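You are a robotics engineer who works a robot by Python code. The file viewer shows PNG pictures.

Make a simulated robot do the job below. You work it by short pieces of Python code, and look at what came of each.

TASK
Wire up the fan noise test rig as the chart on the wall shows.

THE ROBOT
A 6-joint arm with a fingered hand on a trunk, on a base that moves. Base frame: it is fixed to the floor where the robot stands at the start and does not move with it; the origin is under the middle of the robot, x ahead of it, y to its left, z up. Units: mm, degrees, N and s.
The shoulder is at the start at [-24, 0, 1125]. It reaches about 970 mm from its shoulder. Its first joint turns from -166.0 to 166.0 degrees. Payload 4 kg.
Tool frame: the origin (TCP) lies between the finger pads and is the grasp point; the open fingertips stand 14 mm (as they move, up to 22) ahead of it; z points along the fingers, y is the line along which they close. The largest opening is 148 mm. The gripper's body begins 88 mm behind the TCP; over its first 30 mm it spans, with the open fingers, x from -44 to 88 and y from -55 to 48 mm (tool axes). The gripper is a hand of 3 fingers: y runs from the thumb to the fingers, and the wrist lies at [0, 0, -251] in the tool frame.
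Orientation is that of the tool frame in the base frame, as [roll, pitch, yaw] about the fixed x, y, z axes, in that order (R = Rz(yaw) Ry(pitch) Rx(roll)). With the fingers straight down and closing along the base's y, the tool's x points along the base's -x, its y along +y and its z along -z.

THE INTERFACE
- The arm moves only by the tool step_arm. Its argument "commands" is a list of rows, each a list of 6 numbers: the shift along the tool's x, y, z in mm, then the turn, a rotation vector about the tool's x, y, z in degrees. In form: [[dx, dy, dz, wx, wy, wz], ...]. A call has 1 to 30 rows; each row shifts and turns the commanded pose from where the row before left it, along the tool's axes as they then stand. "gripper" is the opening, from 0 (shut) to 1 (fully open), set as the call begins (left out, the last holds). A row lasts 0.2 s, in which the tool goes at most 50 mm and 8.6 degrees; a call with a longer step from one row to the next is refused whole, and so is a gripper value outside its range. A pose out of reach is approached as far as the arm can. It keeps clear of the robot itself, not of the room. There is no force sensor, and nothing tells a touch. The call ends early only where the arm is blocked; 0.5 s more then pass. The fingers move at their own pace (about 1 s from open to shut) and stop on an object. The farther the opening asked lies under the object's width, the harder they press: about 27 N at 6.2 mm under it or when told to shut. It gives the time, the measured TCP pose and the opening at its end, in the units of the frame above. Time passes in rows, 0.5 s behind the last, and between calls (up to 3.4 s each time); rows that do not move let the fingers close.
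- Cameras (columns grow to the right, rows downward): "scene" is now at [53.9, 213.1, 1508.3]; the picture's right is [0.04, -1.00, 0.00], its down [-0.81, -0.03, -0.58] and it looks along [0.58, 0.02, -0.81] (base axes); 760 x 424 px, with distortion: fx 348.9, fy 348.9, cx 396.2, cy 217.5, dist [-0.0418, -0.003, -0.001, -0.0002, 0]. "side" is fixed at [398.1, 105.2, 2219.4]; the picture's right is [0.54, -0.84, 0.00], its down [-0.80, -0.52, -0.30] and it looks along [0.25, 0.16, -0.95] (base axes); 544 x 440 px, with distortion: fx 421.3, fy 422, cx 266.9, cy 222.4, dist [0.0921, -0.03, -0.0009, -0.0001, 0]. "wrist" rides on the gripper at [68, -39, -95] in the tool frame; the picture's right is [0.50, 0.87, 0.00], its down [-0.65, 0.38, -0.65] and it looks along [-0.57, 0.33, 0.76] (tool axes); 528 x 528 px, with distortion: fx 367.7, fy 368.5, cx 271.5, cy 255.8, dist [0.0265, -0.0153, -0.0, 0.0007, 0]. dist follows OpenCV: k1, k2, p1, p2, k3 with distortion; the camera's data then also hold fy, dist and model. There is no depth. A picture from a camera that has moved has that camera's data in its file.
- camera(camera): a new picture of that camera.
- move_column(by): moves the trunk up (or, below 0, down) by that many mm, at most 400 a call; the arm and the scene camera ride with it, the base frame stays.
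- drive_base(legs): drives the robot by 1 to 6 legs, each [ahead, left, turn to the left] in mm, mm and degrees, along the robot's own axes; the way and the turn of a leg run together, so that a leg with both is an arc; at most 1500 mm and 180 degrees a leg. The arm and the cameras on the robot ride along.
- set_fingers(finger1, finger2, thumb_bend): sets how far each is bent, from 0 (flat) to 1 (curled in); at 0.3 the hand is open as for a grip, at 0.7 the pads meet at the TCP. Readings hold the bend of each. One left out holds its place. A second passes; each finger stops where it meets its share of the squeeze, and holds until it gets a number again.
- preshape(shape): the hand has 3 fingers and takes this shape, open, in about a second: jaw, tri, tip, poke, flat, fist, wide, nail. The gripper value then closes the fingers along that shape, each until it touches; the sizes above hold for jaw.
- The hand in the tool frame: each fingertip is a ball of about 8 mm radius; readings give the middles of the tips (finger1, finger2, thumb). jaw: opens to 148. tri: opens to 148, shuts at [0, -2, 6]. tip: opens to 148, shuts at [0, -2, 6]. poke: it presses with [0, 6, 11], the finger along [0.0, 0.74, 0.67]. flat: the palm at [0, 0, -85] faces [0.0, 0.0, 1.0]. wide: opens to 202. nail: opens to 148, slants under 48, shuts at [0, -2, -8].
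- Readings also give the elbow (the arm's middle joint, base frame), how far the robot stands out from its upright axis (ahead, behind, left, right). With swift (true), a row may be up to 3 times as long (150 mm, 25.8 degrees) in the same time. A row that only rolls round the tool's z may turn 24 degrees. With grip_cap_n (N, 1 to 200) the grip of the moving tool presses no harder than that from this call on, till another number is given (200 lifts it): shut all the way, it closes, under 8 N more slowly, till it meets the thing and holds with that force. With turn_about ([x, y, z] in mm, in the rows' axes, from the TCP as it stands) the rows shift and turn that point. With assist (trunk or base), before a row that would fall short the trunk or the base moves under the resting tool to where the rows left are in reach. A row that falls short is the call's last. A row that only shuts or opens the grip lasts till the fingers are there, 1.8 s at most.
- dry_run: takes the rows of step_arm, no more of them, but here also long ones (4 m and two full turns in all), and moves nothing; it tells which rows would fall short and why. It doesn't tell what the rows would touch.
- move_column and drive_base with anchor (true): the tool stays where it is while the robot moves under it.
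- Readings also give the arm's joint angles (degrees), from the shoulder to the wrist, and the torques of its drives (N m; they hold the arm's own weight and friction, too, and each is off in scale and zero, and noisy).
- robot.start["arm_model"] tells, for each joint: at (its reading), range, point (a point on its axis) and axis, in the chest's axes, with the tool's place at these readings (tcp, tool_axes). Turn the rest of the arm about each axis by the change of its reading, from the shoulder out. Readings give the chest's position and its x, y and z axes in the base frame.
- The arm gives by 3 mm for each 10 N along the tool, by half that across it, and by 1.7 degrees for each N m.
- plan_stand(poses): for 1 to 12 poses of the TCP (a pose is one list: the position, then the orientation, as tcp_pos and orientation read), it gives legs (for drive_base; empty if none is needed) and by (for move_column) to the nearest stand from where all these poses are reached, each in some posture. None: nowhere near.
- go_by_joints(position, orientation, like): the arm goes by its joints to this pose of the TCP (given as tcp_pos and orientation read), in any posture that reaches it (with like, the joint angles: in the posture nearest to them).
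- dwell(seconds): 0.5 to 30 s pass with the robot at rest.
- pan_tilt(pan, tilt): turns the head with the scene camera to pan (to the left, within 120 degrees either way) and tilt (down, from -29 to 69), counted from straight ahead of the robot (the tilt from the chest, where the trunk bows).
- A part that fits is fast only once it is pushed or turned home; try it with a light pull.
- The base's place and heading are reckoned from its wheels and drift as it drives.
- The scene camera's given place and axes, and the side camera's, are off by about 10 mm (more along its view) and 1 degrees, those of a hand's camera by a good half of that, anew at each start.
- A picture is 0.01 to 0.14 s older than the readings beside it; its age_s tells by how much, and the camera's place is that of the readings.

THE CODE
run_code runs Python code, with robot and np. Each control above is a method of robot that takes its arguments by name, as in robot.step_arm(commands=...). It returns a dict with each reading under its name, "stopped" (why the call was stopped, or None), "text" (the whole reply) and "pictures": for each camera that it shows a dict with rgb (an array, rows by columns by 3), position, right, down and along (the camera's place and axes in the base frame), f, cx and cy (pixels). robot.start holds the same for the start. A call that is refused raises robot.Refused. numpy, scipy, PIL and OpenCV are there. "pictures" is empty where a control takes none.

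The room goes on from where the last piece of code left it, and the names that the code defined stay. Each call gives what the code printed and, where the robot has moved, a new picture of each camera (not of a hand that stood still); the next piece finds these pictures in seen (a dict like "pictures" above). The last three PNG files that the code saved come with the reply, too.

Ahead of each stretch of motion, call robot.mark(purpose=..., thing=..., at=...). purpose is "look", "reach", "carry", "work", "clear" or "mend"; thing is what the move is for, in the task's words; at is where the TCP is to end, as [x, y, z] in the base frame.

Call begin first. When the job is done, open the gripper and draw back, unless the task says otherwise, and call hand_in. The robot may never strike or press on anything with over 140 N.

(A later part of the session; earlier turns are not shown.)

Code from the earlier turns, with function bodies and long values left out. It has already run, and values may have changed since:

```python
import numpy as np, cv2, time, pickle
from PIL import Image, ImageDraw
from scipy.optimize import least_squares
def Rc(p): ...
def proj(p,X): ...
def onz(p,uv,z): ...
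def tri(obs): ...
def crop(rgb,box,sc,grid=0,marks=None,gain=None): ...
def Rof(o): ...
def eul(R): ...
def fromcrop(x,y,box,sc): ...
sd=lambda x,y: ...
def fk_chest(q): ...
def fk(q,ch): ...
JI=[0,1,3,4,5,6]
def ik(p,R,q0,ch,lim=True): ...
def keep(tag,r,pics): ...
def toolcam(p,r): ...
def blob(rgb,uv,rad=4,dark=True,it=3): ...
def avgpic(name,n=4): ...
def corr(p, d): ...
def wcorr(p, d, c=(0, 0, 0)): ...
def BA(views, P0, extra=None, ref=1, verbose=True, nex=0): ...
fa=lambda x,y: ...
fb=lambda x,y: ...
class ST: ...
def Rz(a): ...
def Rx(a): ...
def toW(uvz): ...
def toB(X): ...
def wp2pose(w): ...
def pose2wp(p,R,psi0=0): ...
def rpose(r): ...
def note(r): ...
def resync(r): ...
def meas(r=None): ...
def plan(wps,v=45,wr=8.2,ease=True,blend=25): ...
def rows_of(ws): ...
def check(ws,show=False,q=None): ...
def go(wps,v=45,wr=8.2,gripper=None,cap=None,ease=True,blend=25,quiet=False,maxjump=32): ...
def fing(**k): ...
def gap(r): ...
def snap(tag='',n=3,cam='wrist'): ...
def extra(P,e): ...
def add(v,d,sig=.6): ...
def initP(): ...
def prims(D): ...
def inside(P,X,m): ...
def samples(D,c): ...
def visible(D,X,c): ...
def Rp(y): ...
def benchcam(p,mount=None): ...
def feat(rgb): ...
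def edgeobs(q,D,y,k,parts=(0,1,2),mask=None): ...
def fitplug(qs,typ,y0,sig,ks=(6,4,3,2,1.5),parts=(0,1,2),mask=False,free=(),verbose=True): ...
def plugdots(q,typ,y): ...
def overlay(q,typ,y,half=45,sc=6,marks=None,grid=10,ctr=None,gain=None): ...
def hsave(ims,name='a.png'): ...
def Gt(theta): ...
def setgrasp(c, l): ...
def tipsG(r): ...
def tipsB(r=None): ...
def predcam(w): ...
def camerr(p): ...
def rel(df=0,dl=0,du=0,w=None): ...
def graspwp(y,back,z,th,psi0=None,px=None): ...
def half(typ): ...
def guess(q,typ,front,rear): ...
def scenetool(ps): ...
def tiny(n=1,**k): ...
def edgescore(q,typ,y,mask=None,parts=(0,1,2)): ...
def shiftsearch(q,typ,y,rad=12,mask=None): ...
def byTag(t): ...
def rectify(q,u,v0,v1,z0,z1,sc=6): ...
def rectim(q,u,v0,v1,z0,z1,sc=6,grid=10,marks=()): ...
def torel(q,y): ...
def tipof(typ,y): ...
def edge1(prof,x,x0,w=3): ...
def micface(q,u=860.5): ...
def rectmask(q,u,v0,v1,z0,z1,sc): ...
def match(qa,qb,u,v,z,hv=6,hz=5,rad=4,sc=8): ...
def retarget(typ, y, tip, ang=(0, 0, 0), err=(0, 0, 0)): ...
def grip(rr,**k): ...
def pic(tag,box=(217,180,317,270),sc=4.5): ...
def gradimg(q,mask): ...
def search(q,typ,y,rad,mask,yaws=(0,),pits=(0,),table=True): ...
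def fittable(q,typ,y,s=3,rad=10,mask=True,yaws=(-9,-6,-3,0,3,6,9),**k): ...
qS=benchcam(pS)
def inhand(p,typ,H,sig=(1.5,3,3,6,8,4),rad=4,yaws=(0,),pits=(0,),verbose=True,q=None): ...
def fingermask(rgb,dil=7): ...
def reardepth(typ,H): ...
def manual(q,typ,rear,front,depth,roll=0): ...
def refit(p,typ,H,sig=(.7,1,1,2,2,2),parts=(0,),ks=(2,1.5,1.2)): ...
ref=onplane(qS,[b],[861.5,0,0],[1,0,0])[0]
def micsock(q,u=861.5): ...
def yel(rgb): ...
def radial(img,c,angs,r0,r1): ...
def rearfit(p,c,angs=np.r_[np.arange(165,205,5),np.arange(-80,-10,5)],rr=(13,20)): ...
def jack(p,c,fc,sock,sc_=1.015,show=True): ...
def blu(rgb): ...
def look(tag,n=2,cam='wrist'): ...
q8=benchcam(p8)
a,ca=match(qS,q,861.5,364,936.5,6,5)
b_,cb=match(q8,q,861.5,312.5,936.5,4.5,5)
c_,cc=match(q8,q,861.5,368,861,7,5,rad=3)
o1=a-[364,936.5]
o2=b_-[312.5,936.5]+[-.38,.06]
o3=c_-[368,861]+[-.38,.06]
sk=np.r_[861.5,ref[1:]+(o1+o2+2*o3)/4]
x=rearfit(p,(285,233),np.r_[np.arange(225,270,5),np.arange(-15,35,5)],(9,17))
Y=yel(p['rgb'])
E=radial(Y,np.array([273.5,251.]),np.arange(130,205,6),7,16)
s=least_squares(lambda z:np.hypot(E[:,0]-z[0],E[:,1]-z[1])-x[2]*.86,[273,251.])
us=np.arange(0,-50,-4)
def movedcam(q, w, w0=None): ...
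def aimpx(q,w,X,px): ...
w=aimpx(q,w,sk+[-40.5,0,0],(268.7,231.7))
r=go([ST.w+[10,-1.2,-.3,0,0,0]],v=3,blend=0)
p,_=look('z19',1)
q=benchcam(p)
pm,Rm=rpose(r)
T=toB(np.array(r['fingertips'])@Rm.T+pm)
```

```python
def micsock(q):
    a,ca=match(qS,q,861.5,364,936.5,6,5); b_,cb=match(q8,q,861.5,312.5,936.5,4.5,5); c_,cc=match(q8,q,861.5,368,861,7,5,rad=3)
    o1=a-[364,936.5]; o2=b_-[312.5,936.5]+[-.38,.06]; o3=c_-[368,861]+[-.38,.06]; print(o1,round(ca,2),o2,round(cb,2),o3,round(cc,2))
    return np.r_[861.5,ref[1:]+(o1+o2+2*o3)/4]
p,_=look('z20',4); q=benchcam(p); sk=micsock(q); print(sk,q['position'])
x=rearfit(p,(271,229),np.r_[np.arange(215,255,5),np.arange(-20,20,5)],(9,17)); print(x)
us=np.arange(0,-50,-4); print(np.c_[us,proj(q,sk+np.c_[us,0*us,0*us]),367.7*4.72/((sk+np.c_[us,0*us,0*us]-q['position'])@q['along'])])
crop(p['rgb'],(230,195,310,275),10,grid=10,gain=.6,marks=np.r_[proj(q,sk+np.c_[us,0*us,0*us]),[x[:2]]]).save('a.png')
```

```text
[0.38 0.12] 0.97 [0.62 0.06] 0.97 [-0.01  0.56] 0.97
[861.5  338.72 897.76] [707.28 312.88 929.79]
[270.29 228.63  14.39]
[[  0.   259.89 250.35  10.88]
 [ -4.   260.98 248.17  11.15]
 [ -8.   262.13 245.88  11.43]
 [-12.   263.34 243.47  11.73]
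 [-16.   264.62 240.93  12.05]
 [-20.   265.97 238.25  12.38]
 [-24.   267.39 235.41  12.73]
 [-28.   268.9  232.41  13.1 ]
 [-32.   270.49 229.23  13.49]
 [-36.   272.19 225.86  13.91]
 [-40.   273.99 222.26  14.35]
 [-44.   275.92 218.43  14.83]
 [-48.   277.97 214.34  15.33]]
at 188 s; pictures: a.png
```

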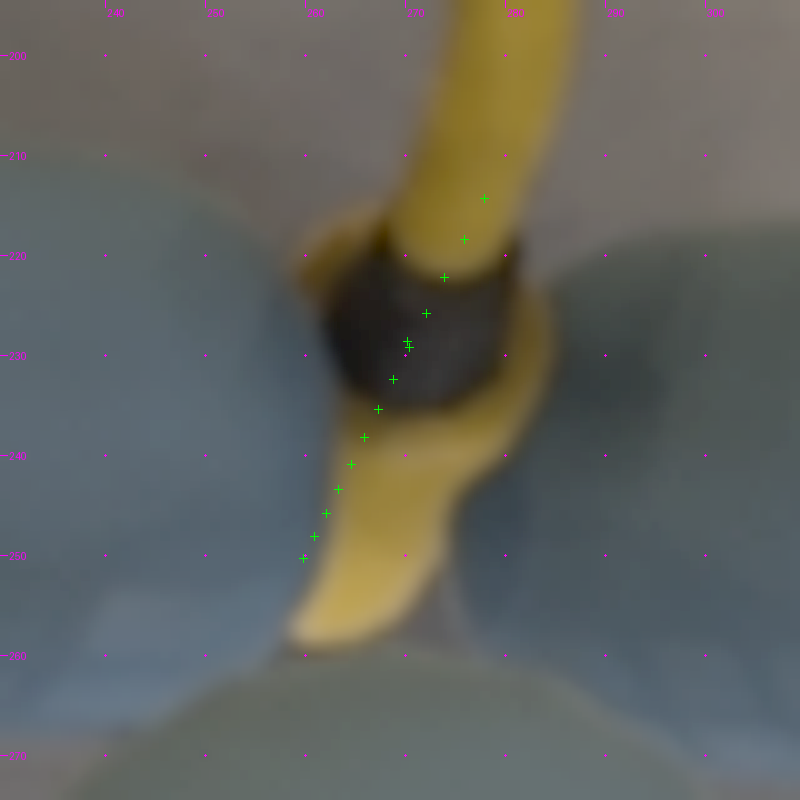

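```python
w0=ST.w.copy()
r=go([w0+[-3,0,7.5,2,0,0],w0+[-12,-1,8.5,7,0,0],np.array([818,335.9,902,8,37,0])],v=5,wr=3,blend=8)
r=fing(finger1=0.70,thumb_bend=0.672)
p,_=look('z21',1); q=benchcam(p); sk=micsock(q); pm,Rm=rpose(r); T=toB(np.array(r['fingertips'])@Rm.T+pm); print(T,sk,camerr(p),r['joint torques'])
crop(p['rgb'],(180,160,360,300),6,grid=10,gain=.6,marks=list(proj(q,sk+np.array([[0,0,0],[-33,0,0],[-42,0,0],[-42,0,4.5]])))).save('a.png')
```

```text
t 189.4 6 rows; at [818.  335.9 902.    8.   37.    0. ] err [ 1.42  1.45  1.08 -0.18  0.27  0.18] q [-26.7, 26.3, 0.0, 78.0, 0.9, 25.0, -49.7]
bend [0.72, 1.0, 0.66] tips [  0.82   5.42   3.7  -20.72  -0.28 -45.6   -3.6   -7.04  -2.4 ] gap -1.4 
[0.38 0.62] 0.91 [0.74 0.56] 0.96 [-0.38  0.94] 0.96
[[823.71 343.09 908.05]
 [781.51 318.85 931.68]
 [820.36 328.94 907.31]] [861.5  338.57 898.19] [1.95 0.64 2.64] [-0.65, -20.85, 0.88, -7.52, 0.07, -0.88, -0.12]
at 191 s; pictures: scene, wrist, side, a.png
```

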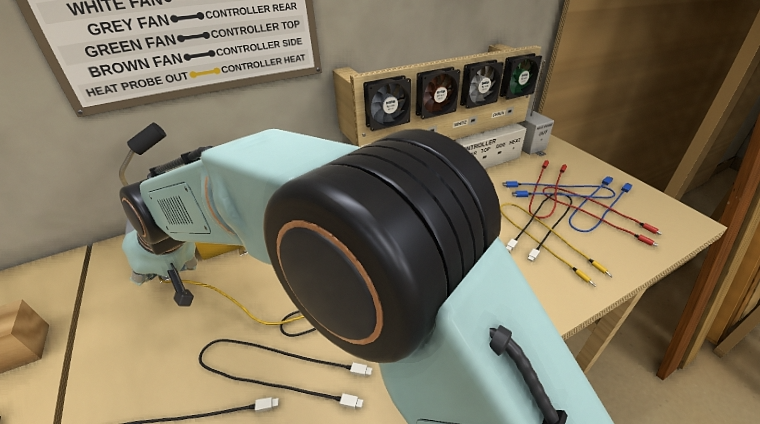

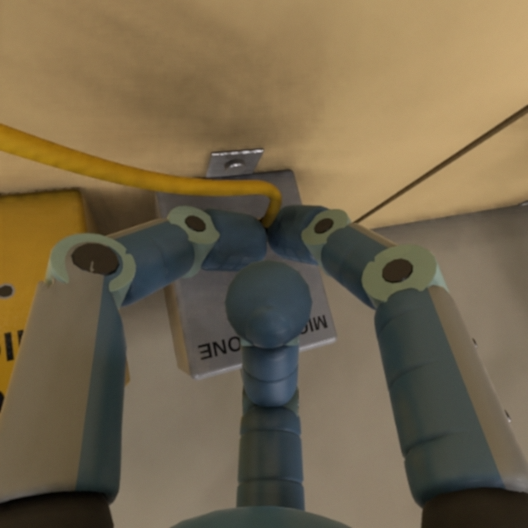

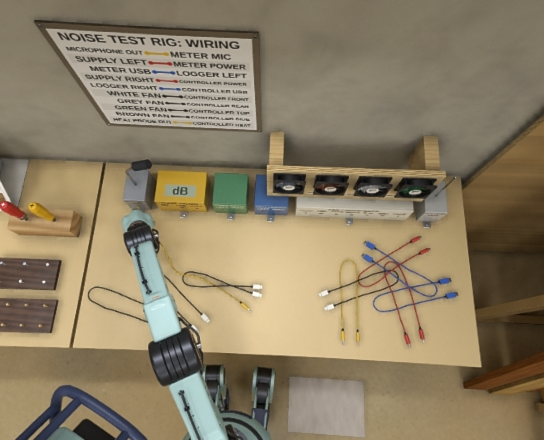

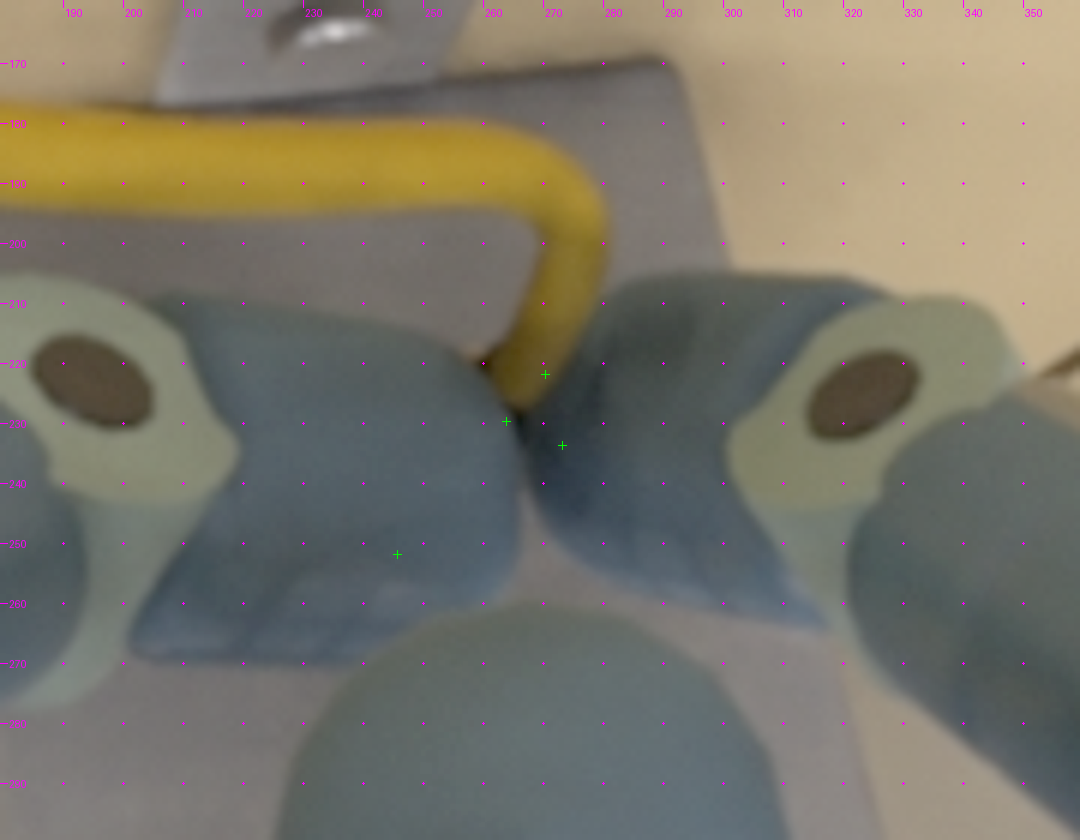

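```python
r=go([ST.w+[11,.6,-.3,0,0,0]],v=3,blend=0)
p,_=look('z22',1); q=benchcam(p); sk=micsock(q); pm,Rm=rpose(r); T=toB(np.array(r['fingertips'])@Rm.T+pm); print(T,tipsG(r),sk,camerr(p),r['joint torques'])
crop(p['rgb'],(180,160,360,300),6,grid=10,gain=.6,marks=list(proj(q,sk+np.array([[0,0,0],[-28.5,0,0],[-33,0,0]])))).save('a.png')
```

```text
t 192.5 6 rows; at [829.  336.5 901.7   8.   37.    0. ] err [ 1.11  1.22  3.69 -0.08  0.18  0.23] q [-26.2, 27.8, 0.0, 75.0, 1.9, 26.5, -51.0]
[ 1.75 -0.75] 0.98 [ 1.75 -0.69] 0.97 [ 1.5  -0.94] 0.85
[[834.61 347.11 908.86]
 [792.62 319.4  934.08]
 [831.62 333.12 910.78]] [[  0.05   8.29   6.  ]
 [-20.72  -0.28 -45.6 ]
 [ -2.5   -3.52  -1.9 ]] [861.5 340.1 896.6] [1.35 0.71 2.14] [-0.29, -18.57, 0.71, -6.76, 0.02, -0.53, -0.01]
at 193 s; pictures: scene, wrist, side, a.png
```

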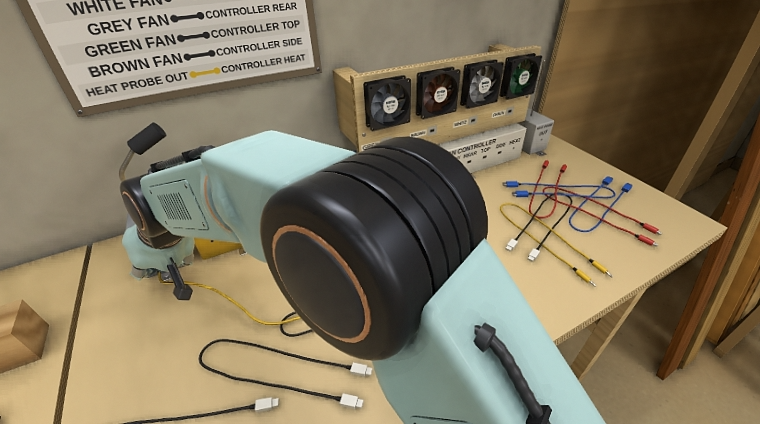

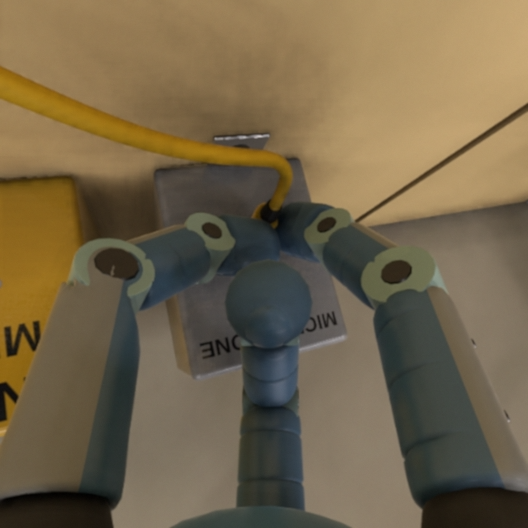

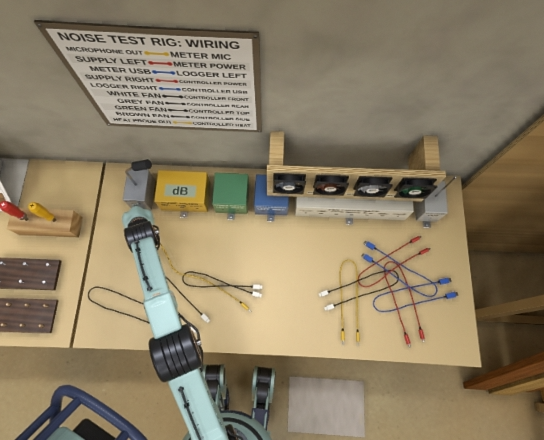

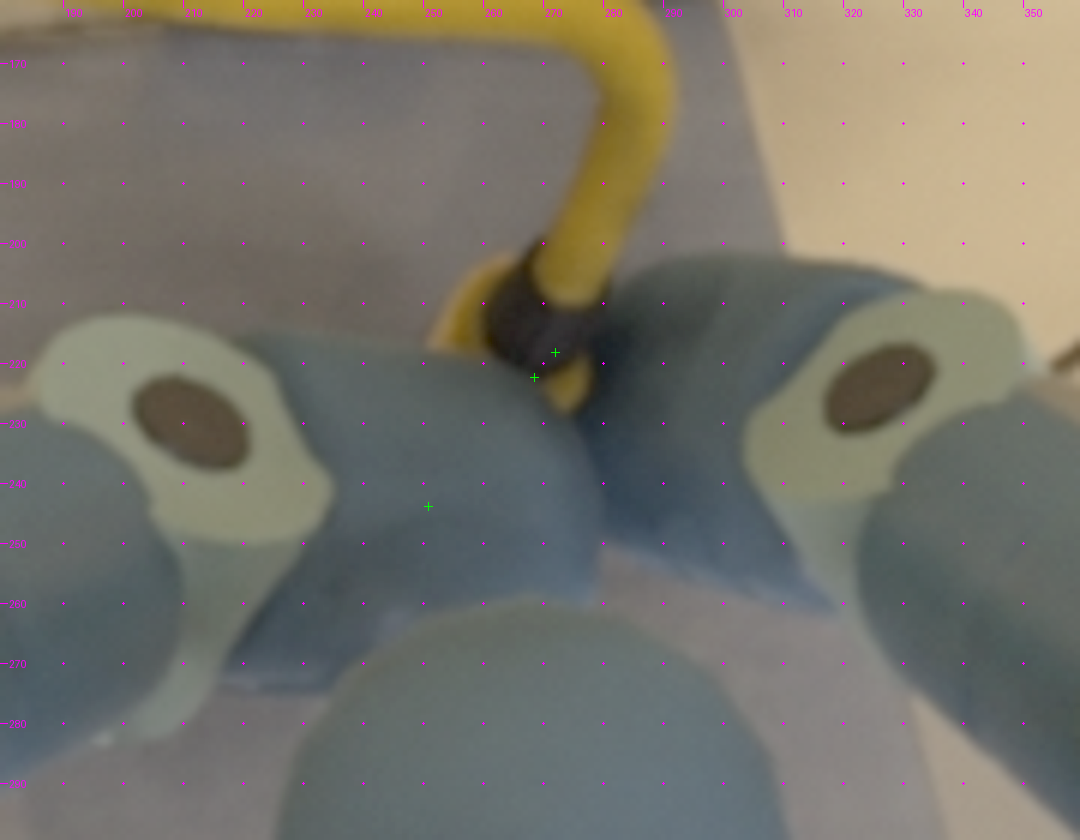

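```python
r=fing(finger1=0.60,thumb_bend=0.585)
```

```text
bend [0.59, 1.0, 0.59] tips [-13.35  23.87   6.3  -20.72  -0.28 -45.6  -11.04 -19.72  -0.8 ] gap 28.2
at 194 s; pictures: scene, wrist, side
```

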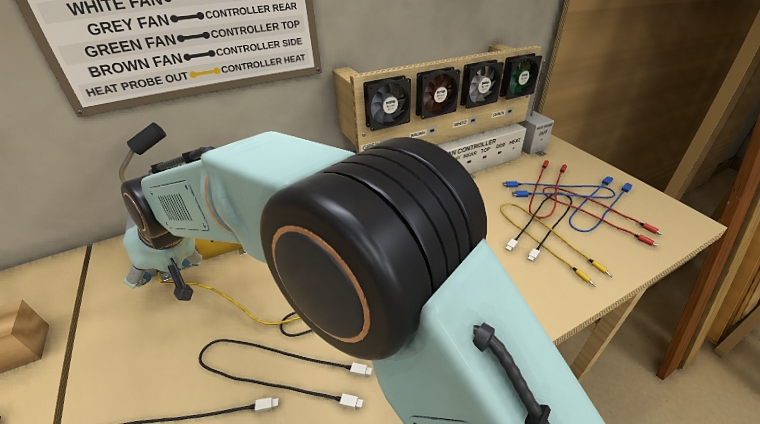

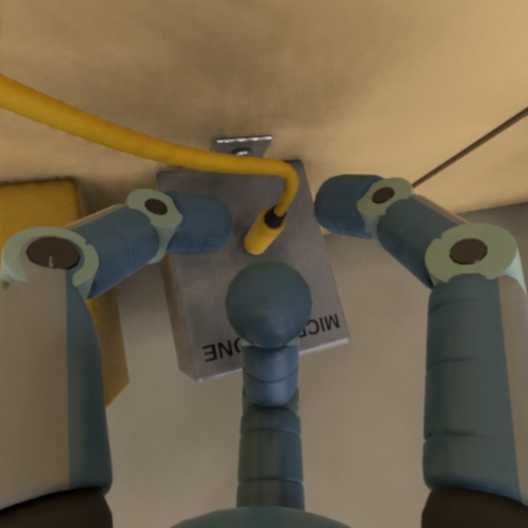

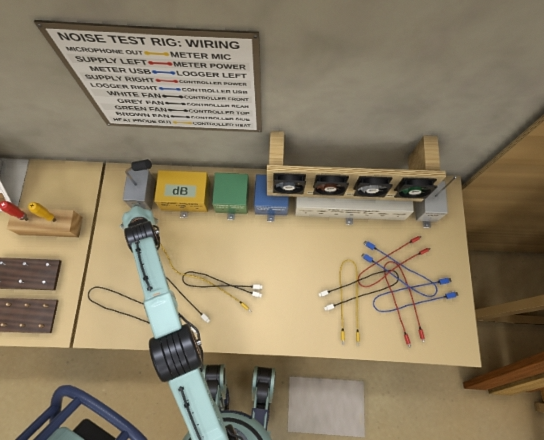

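```python
p,_=look('z23',5); q=benchcam(p); sk=micsock(q); print(sk,q['position'])
us=np.arange(0,-42,-4); print(np.c_[us,proj(q,sk+np.c_[us,0*us,0*us]),367.7*4.72/((sk+np.c_[us,0*us,0*us]-q['position'])@q['along'])])
crop(p['rgb'],(220,190,310,270),11,grid=10,gain=.6,marks=np.r_[proj(q,sk+np.c_[us,0*us,0*us])]).save('a.png')
```

```text
[ 1.62 -0.75] 0.98 [ 2.   -0.81] 0.98 [ 1.87 -0.56] 0.84
[861.5  340.32 896.76] [711.91 295.52 932.04]
[[  0.   253.61 246.14  10.86]
 [ -4.   255.8  243.58  11.12]
 [ -8.   258.1  240.91  11.39]
 [-12.   260.5  238.1   11.67]
 [-16.   263.04 235.15  11.97]
 [-20.   265.7  232.04  12.28]
 [-24.   268.51 228.76  12.62]
 [-28.   271.48 225.3   12.97]
 [-32.   274.61 221.64  13.34]
 [-36.   277.93 217.77  13.73]
 [-40.   281.45 213.66  14.14]]
at 194 s; pictures: a.png
```

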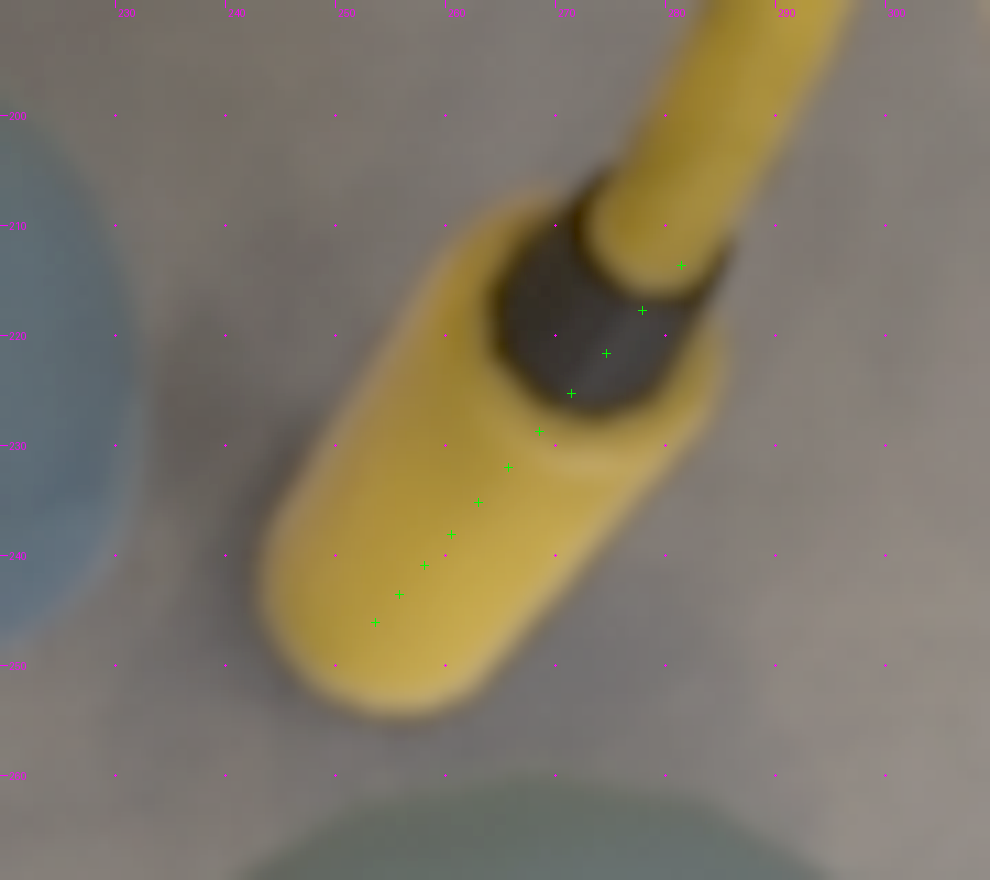

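```python
setgrasp([15,0,6],[0,1,0]); print(ST.w)
w=np.array([806,338.3,897.5+3+20,0,42,0])
robot.mark(purpose='reach',thing='end of the yellow plug in MICROPHONE OUT',at=wp2pose(w-[0,0,20,0,0,0])[0].tolist())
r=go([ST.w+[-14,0,6,0,0,0],w],v=15,wr=5,cap=200,blend=10)
r=fing(finger2=0.66)
```

```text
[847.66 339.63 912.33  16.73  38.07  12.58]
t 196.0 7 rows; at [806.  338.3 920.5   0.   42.    0. ] err [0.7  1.89 0.75 0.22 0.28 0.05] q [-38.1, 25.5, 0.0, 81.8, -54.0, 37.3, 10.8]
bend [0.6, 0.77, 0.6] tips [-12.32  23.86   6.4    1.56  -0.09  -9.1  -10.98 -19.41  -1.3 ] gap 28.0
at 197 s; pictures: scene, wrist, side
```

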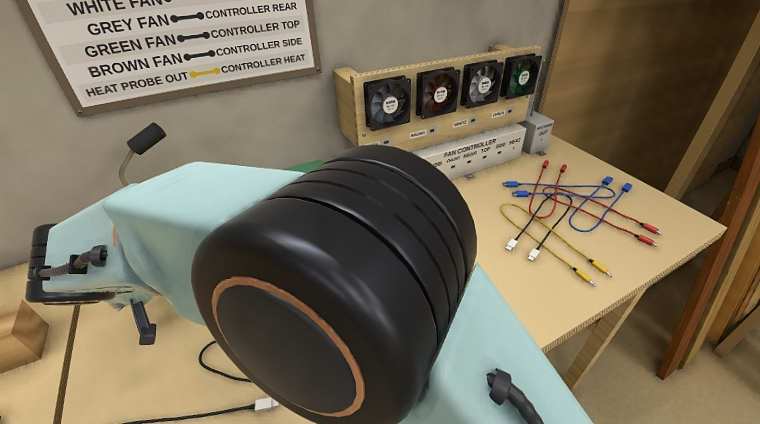

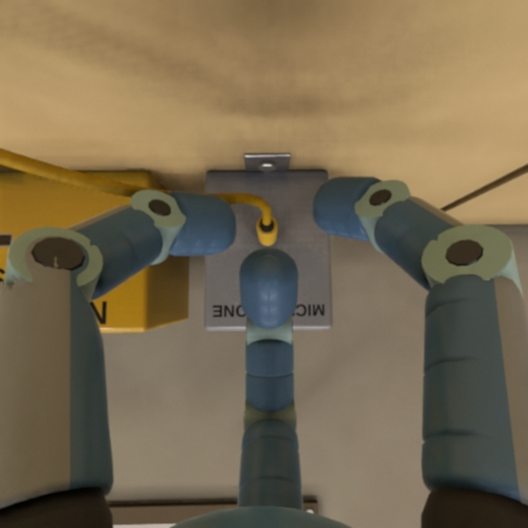

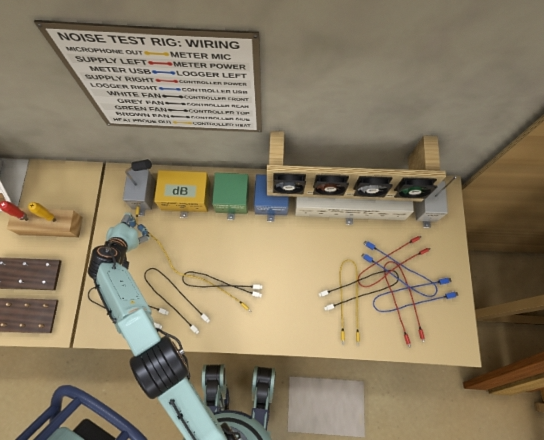

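```python
p,_=look('z24',2); q=benchcam(p); sk=micsock(q); print(sk,q['position'],camerr(p))
pm,Rm=rpose(ST.r); C=toB(pm+Rm@ST.c); print(C,proj(q,C))
crop(p['rgb'],(140,110,400,380),4,grid=10,gain=.6,marks=np.r_[proj(q,sk+np.array([[0,0,0],[-31,0,0],[-38.5,0,0]])),proj(q,C)]).save('a.png')
```

```text
[-0.12 -1.5 ] 0.99 [ 0.12 -1.56] 0.94 [-0.63 -1.19] 0.85
[861.5  338.16 896.07] [661.71 339.5  929.14] [ 2.35  0.13 -0.35]
[806.78 340.14 921.35] [[271.22 278.84]]
at 197 s; pictures: a.png
```

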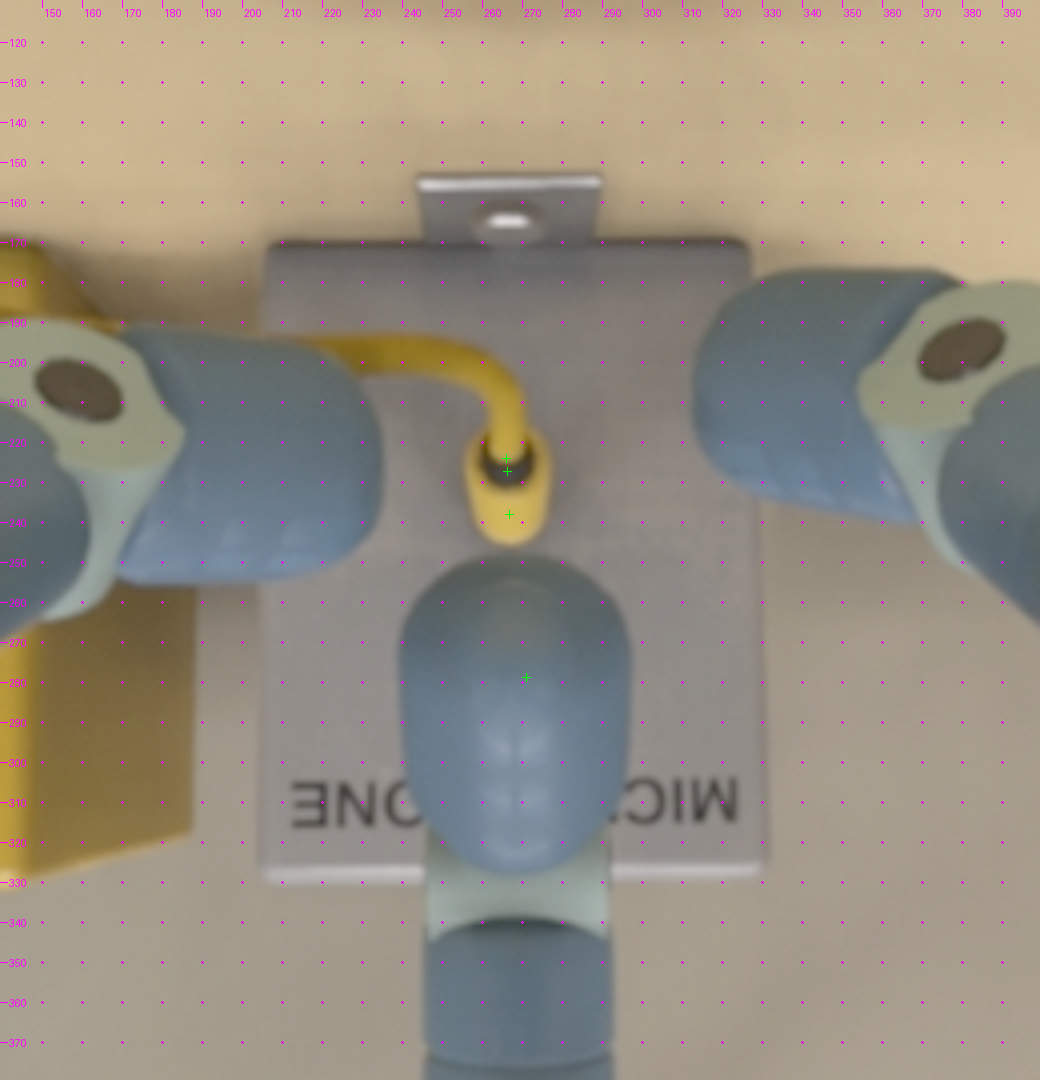

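```python
r=fing(finger2=0.64); print(r['text'])
p,_=look('z25',1); q=benchcam(p); pm,Rm=rpose(r); T=toB(np.array(r['fingertips'])@Rm.T+pm); print(T)
crop(p['rgb'],(140,110,400,380),4,grid=10,gain=.6,marks=np.r_[proj(q,sk+np.array([[0,0,0],[-31,0,0],[-38.5,0,0]])),proj(q,T)]).save('a.png')
```

```text
bend [0.6, 0.64, 0.58] tips [-12.32  23.86   6.4   18.46  -0.03   6.2  -15.59 -25.41   5.  ] gap 33.4 
time: 198.3
tcp_pos: [506.1, 697.3, 915.7]
orientation: [155.5, 35.6, 173.0]
width: 34.5
shape: fingers
bend: [0.6, 0.64, 0.58]
fingertips: [[22.6, 14.5, 6.4], [-16.0, 9.2, 6.2], [0.8, -29.8, 5.0]]
joint angles: [-38.0, 25.5, 0.0, 81.8, -54.0, 37.3, 10.7]
joint torques: [-1.95, -20.19, 0.72, -7.75, -0.29, -0.39, -0.06]
elbow: [248.9, 305.3, 1226.1]
trunk travel left (down, up): [-96.0, 221.0]
robot x, y, heading: [147.6, 105.7, 29.8]
stands out: [637.0, 317.0, 397.0, 260.0]
chest position: [93.4, 77.4, 951.2]
chest axes: [[0.8478, 0.4835, -0.2177], [-0.4954, 0.8687, 0.0], [0.1891, 0.1078, 0.976]]
head pan, tilt: [-28.0, 39.9]
[[786.75 363.94 902.7 ]
 [809.48 340.11 923.53]
 [783.57 314.66 901.49]]
at 199 s; pictures: scene, wrist, side, a.png
```

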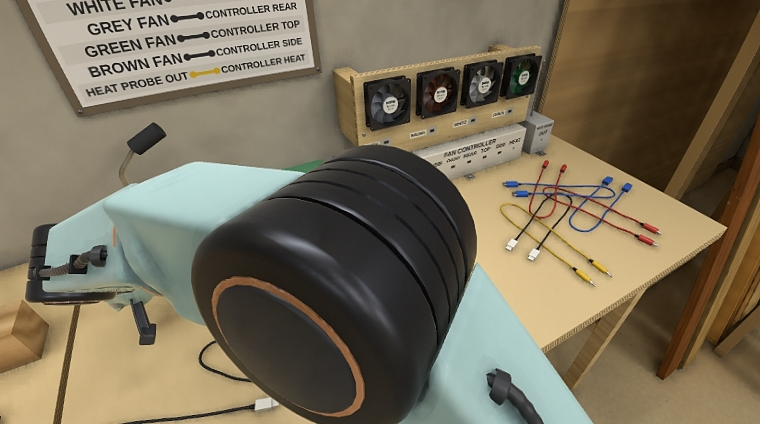

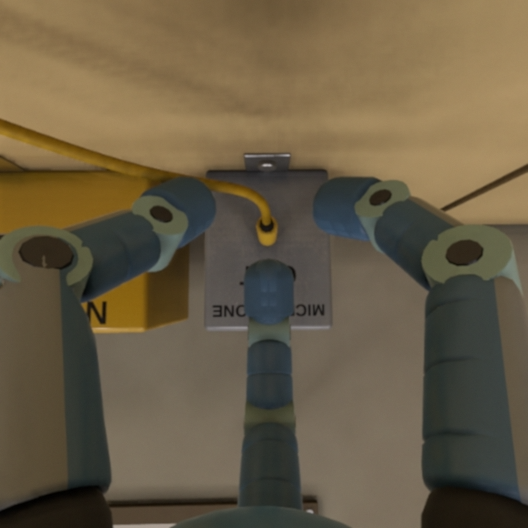

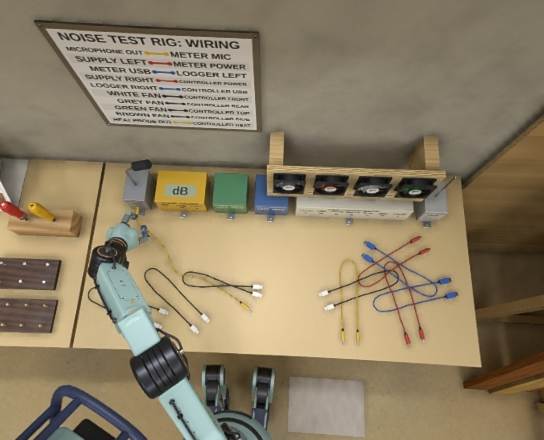

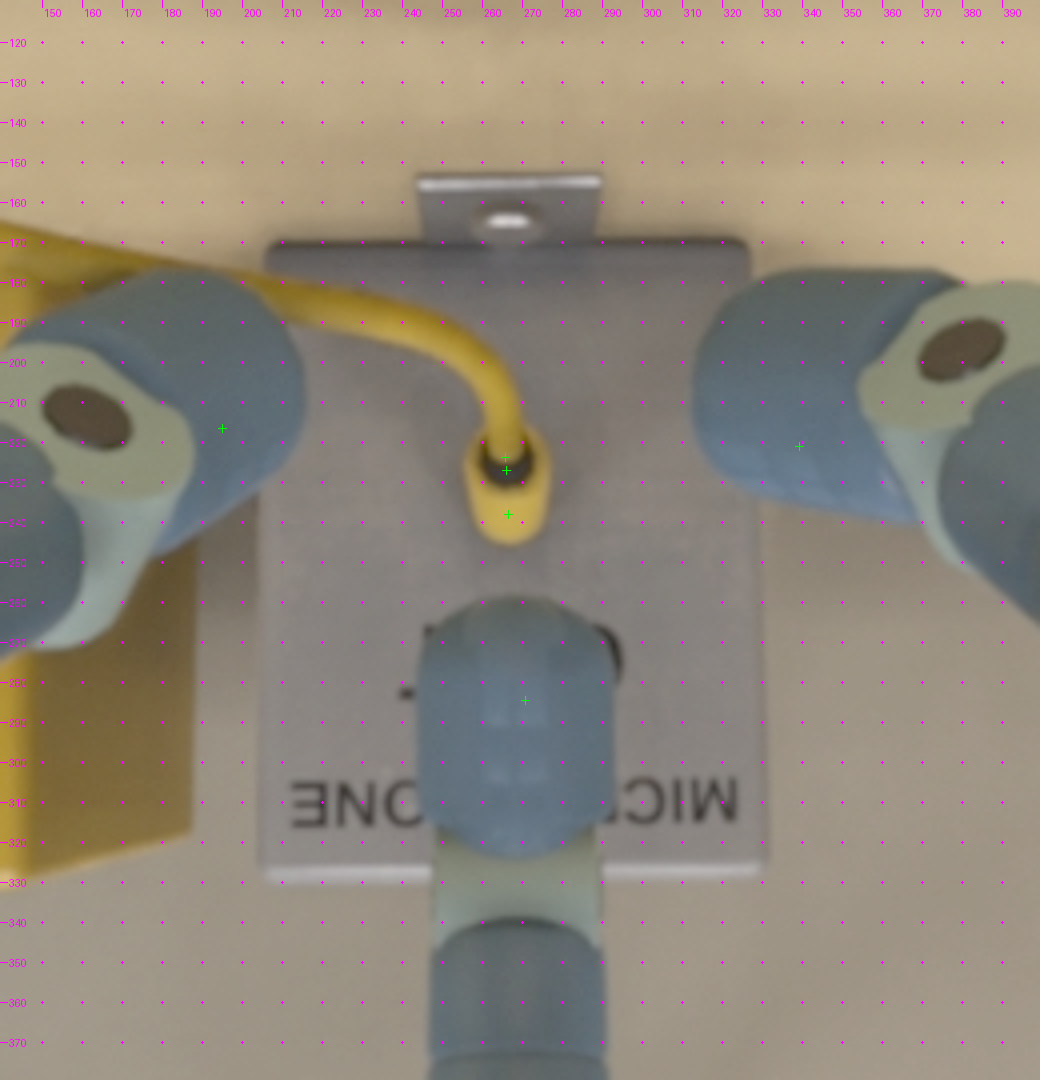

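```python
w0=ST.w.copy()
robot.mark(purpose='work',thing='yellow plug into MICROPHONE OUT',at=wp2pose(w0+[17,-.8,-24.5,0,0,0])[0].tolist())
r=go([w0+[-1,-.8,-22,0,0,0],w0+[3,-.8,-24.5,0,0,0],w0+[13,-.8,-25,0,0,0]],v=[10,4,3],blend=5)
p,_=look('z26',1); q=benchcam(p); sk=micsock(q); pm,Rm=rpose(r); T=toB(np.array(r['fingertips'])@Rm.T+pm); print(T,tipsG(r),sk,q['position'],r['joint torques'])
crop(p['rgb'],(160,190,380,380),5,grid=10,gain=.6,marks=np.r_[proj(q,sk+np.array([[0,0,0],[-31,0,0],[-38.5,0,0]])),proj(q,T)]).save('a.png')
```

```text
t 201.1 9 rows; at [819.  337.5 895.5   0.   42.    0. ] err [-3.06  2.07  4.75  0.35  0.64  0.19] q [-37.0, 28.0, 0.0, 81.3, -56.0, 35.3, 12.8]
[-0.25 -0.62] 0.99 [ 0.12 -0.56] 0.97 [-3.38  0.31] 0.09
[[795.97 363.37 881.52]
 [811.69 339.36 901.49]
 [794.09 314.52 880.45]] [[-12.32  23.86   6.4 ]
 [ 12.71  -0.18   2.2 ]
 [-14.54 -24.98   5.6 ]] [861.5  336.76 897.29] [671.23 338.86 907.1 ] [0.95, -19.48, 0.63, -9.04, -1.1, -0.91, -0.01]
at 201 s; pictures: scene, wrist, side, a.png
```

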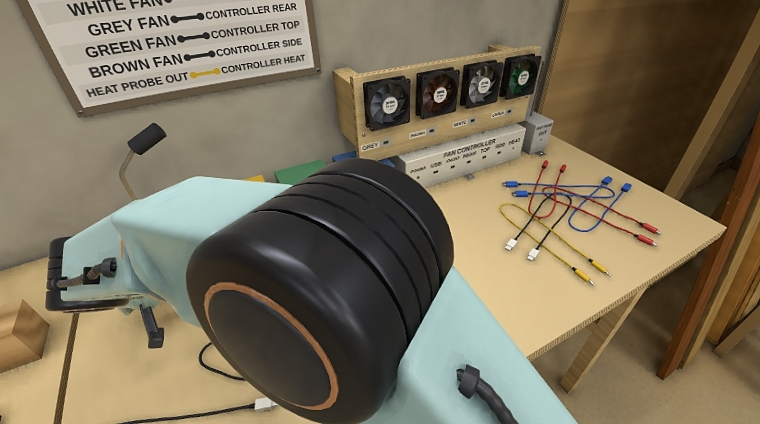

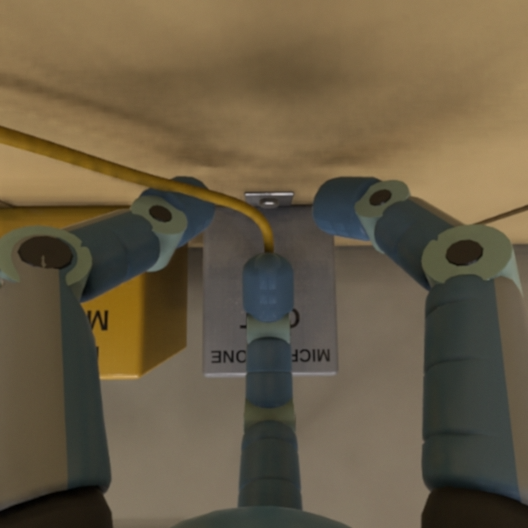

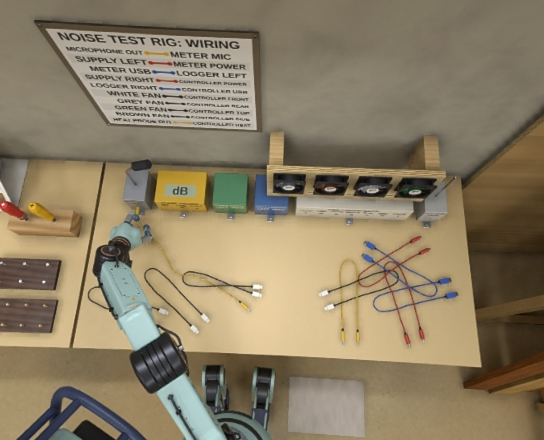

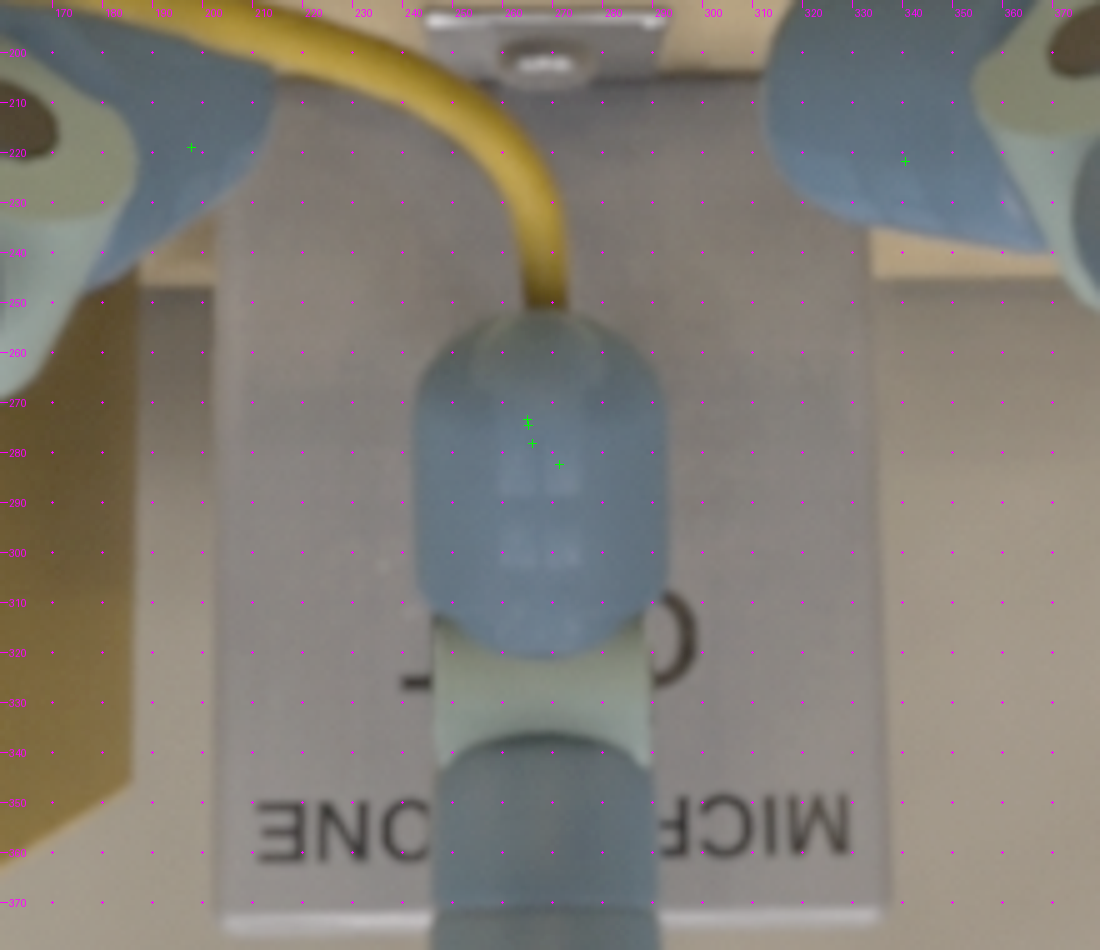

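```python
def jac(q,ch,c):
    p0,R0=fk(q,ch); x0=p0+R0@c; J=[]
    for i in JI:
        q2=np.array(q,float); q2[i]+=.1; p1,R1=fk(q2,ch); J.append((p1+R1@c-x0)/np.radians(.1)/1000)
    return np.array(J)@Rz(ST.ang)
def force(r,r0,c=None):
    c=ST.c if c is None else c
    J=jac(r['joint angles'],ST.ch,c); dt=(np.array(r['joint torques'])-r0['joint torques'])[JI]; W=1/np.array([1.2,1.2,.5,.15,.2,.1])
    F=np.linalg.lstsq(J*W[:,None],dt*W,rcond=None)[0]; return F,dt-J@F
print(force(ST.r,byTag('z25')['r']))
for a,b in [('z3','z1'),('z12','z10'),('z13','z10'),('z22','z21')]: print(a,force(byTag(a)['r'],byTag(b)['r'],np.zeros(3)))
```

```text
(array([10.15,  0.35, -2.66]), array([-0.24, -0.44,  0.36, -0.09, -0.05,  0.05]))
z3 (array([4.21, 1.36, 0.67]), array([ 0.43,  0.04, -0.12,  0.04,  0.  , -0.03]))
z12 (array([7.72, 1.87, 0.79]), array([ 0.35,  0.51, -0.3 ,  0.06,  0.07, -0.05]))
z13 (array([10.26,  2.08,  0.89]), array([ 0.56,  0.51, -0.31,  0.08,  0.07, -0.02]))
z22 (array([ 0.48,  0.02, -2.39]), array([ 0.05,  0.51, -0.26,  0.  ,  0.06,  0.11]))
at 201 s; pictures: none, as the robot has not moved
```

```python
r=go([ST.w+[8,-.3,0,0,0,0]],v=3)
p,_=look('z27',1); q=benchcam(p); pm,Rm=rpose(r); T=toB(np.array(r['fingertips'])@Rm.T+pm); print(T,tipsG(r),q['position'],force(r,byTag('z25')['r']))
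crop(p['rgb'],(160,190,380,380),5,grid=10,gain=.6,marks=np.r_[proj(q,T)]).save('a.png')
```

```text
t 203.2 5 rows; at [827.  337.2 895.5   0.   42.    0. ] err [-3.36  1.62  3.25  0.35  0.64  0.19] q [-36.5, 28.8, 0.0, 79.8, -54.9, 35.3, 11.2]
[[803.67 362.62 880.02]
 [813.03 339.66 902.03]
 [801.8  313.77 878.95]] [[-12.32  23.86   6.4 ]
 [  9.42   0.91  -3.6 ]
 [-14.54 -24.98   5.6 ]] [677.72 338.6  906.9 ] (array([11.53, -0.02, -3.96]), array([ 0.61, -0.09, -0.17,  0.08, -0.  , -0.04]))
at 203 s; pictures: scene, wrist, side, a.png
```

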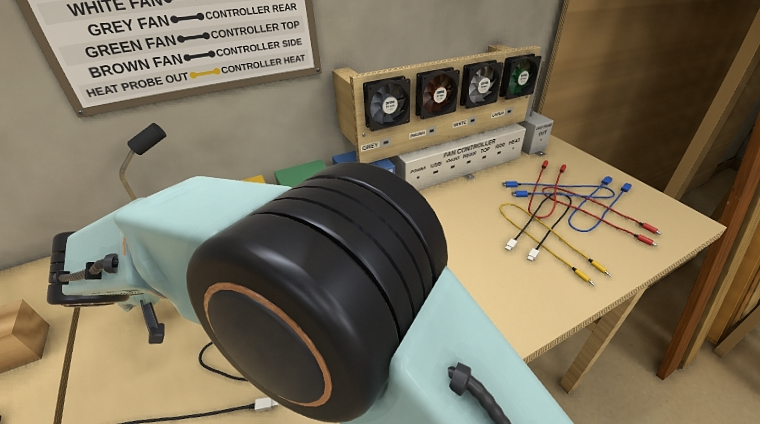

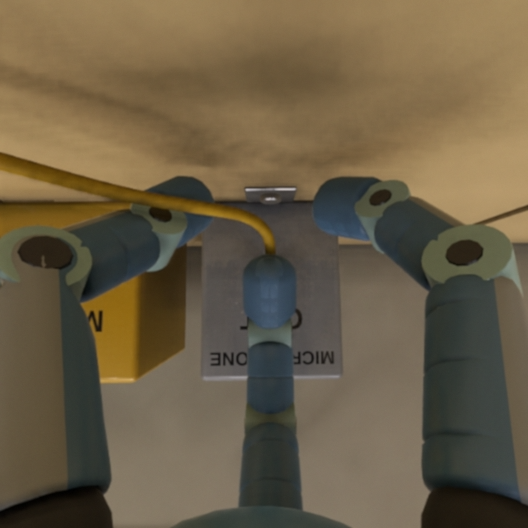

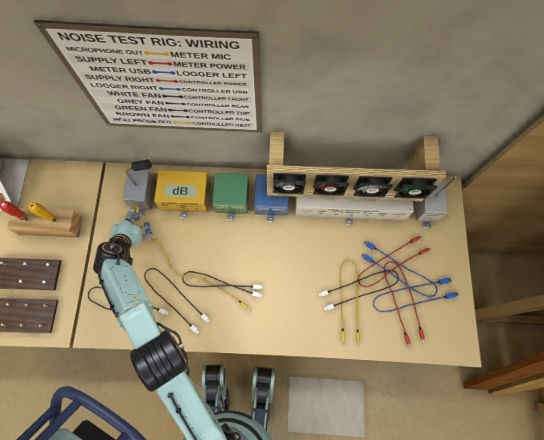

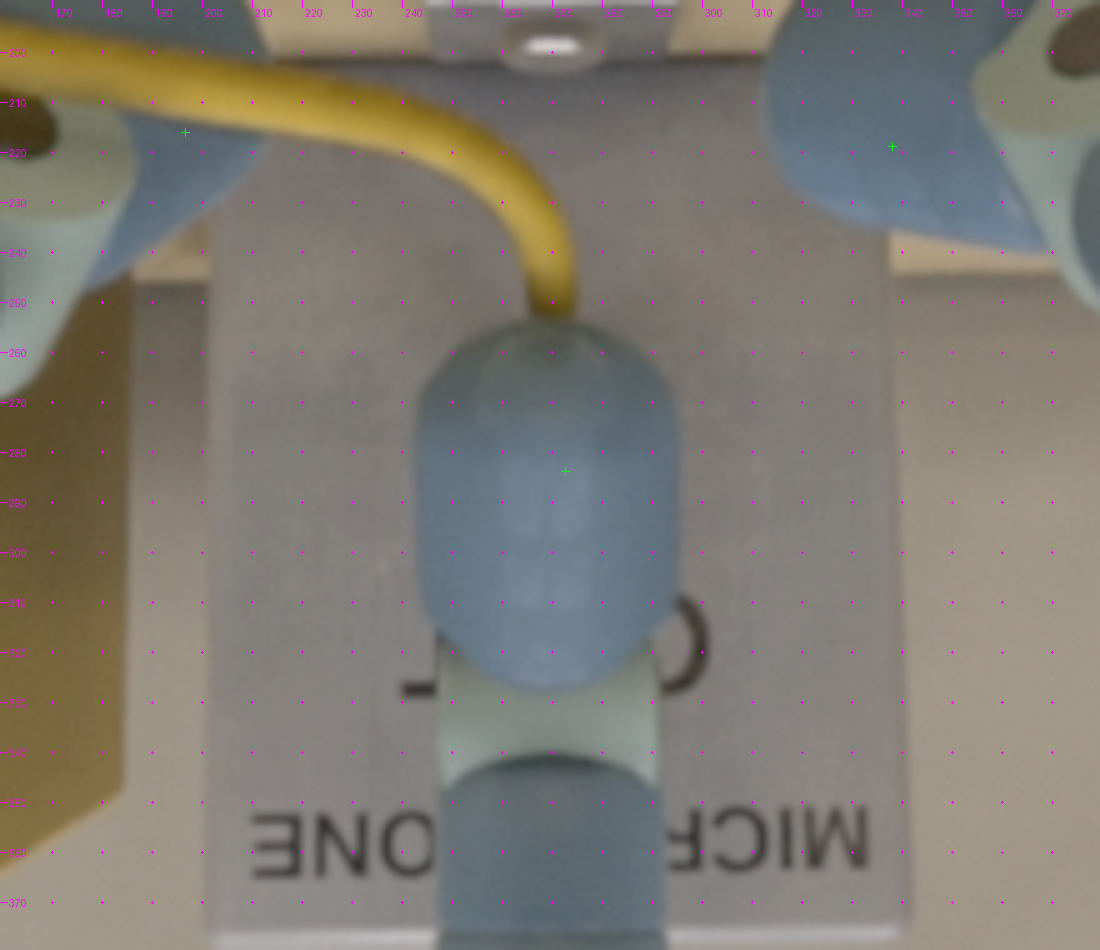

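```python
w0=ST.w.copy(); w1=np.array([812,318,965,-15,0,0])
robot.mark(purpose='look',thing='gap between yellow plug and MICROPHONE box',at=wp2pose(w1)[0].tolist())
r=go([w0+[-20,0,1,0,0,0],w0+[-24,0,35,0,-5,0],w1],v=[12,25,40],blend=10)
p,_=look('z28',4); q=benchcam(p); print(q['position'],tipsG(r),proj(q,[861.5,338.3,897]))
Image.fromarray(p['rgb']).resize((1056,1056),Image.BICUBIC).save('a.png')
```

```text
[823.46 337.2  895.68   0.    42.     0.  ] [-36.42  29.24   0.    79.42 -54.43  35.57  10.91] 0.0
[813.43 337.2  896.18   0.    42.     0.  ] [-37.02  28.02   0.    81.69 -55.89  35.43  12.95] 0.0
[805.89 337.2  905.97   0.    40.61   0.  ] [-37.4   26.77   0.    81.47 -52.21  37.04   9.5 ] 0.0
[803.3  337.12 928.4   -0.07  37.17   0.  ] [-37.33  26.09   0.    76.88 -42.6   42.08  -0.37] 0.0
[804.69 333.6  936.97  -2.81  30.06   0.  ] [-36.38  29.04   0.    66.75 -31.33  52.64  -9.57] 0.0
[806.43 329.89 943.64  -5.71  22.91   0.  ] [-35.06  33.63   0.    54.43 -23.31  64.71 -15.2 ] 0.0
[808.17 326.18 950.31  -8.61  15.76   0.  ] [-33.45  40.86   0.    37.4  -17.13  79.27 -18.95] 0.0
[809.91 322.47 956.98 -11.51   8.61   0.  ] [-31.64  52.29   0.    12.08 -12.34  96.46 -21.4 ] 7.8
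[811.45 319.16 962.91 -14.09   2.24   0.  ] [-29.91  51.62   0.    12.08  -8.02  98.36 -19.78] 23.9
[812. 318. 965. -15.   0.   0.] [-29.25  51.41   0.    12.08  -6.39  99.01 -19.13] 29.4
Traceback (most recent call last):
  File "code117", line 3, in <module>
    r=go([w0+[-20,0,1,0,0,0],w0+[-24,0,35,0,-5,0],w1],v=[12,25,40],blend=10)
Exception: IK trouble 29.4 25.3
at 203 s; pictures: none, as the robot has not moved
```

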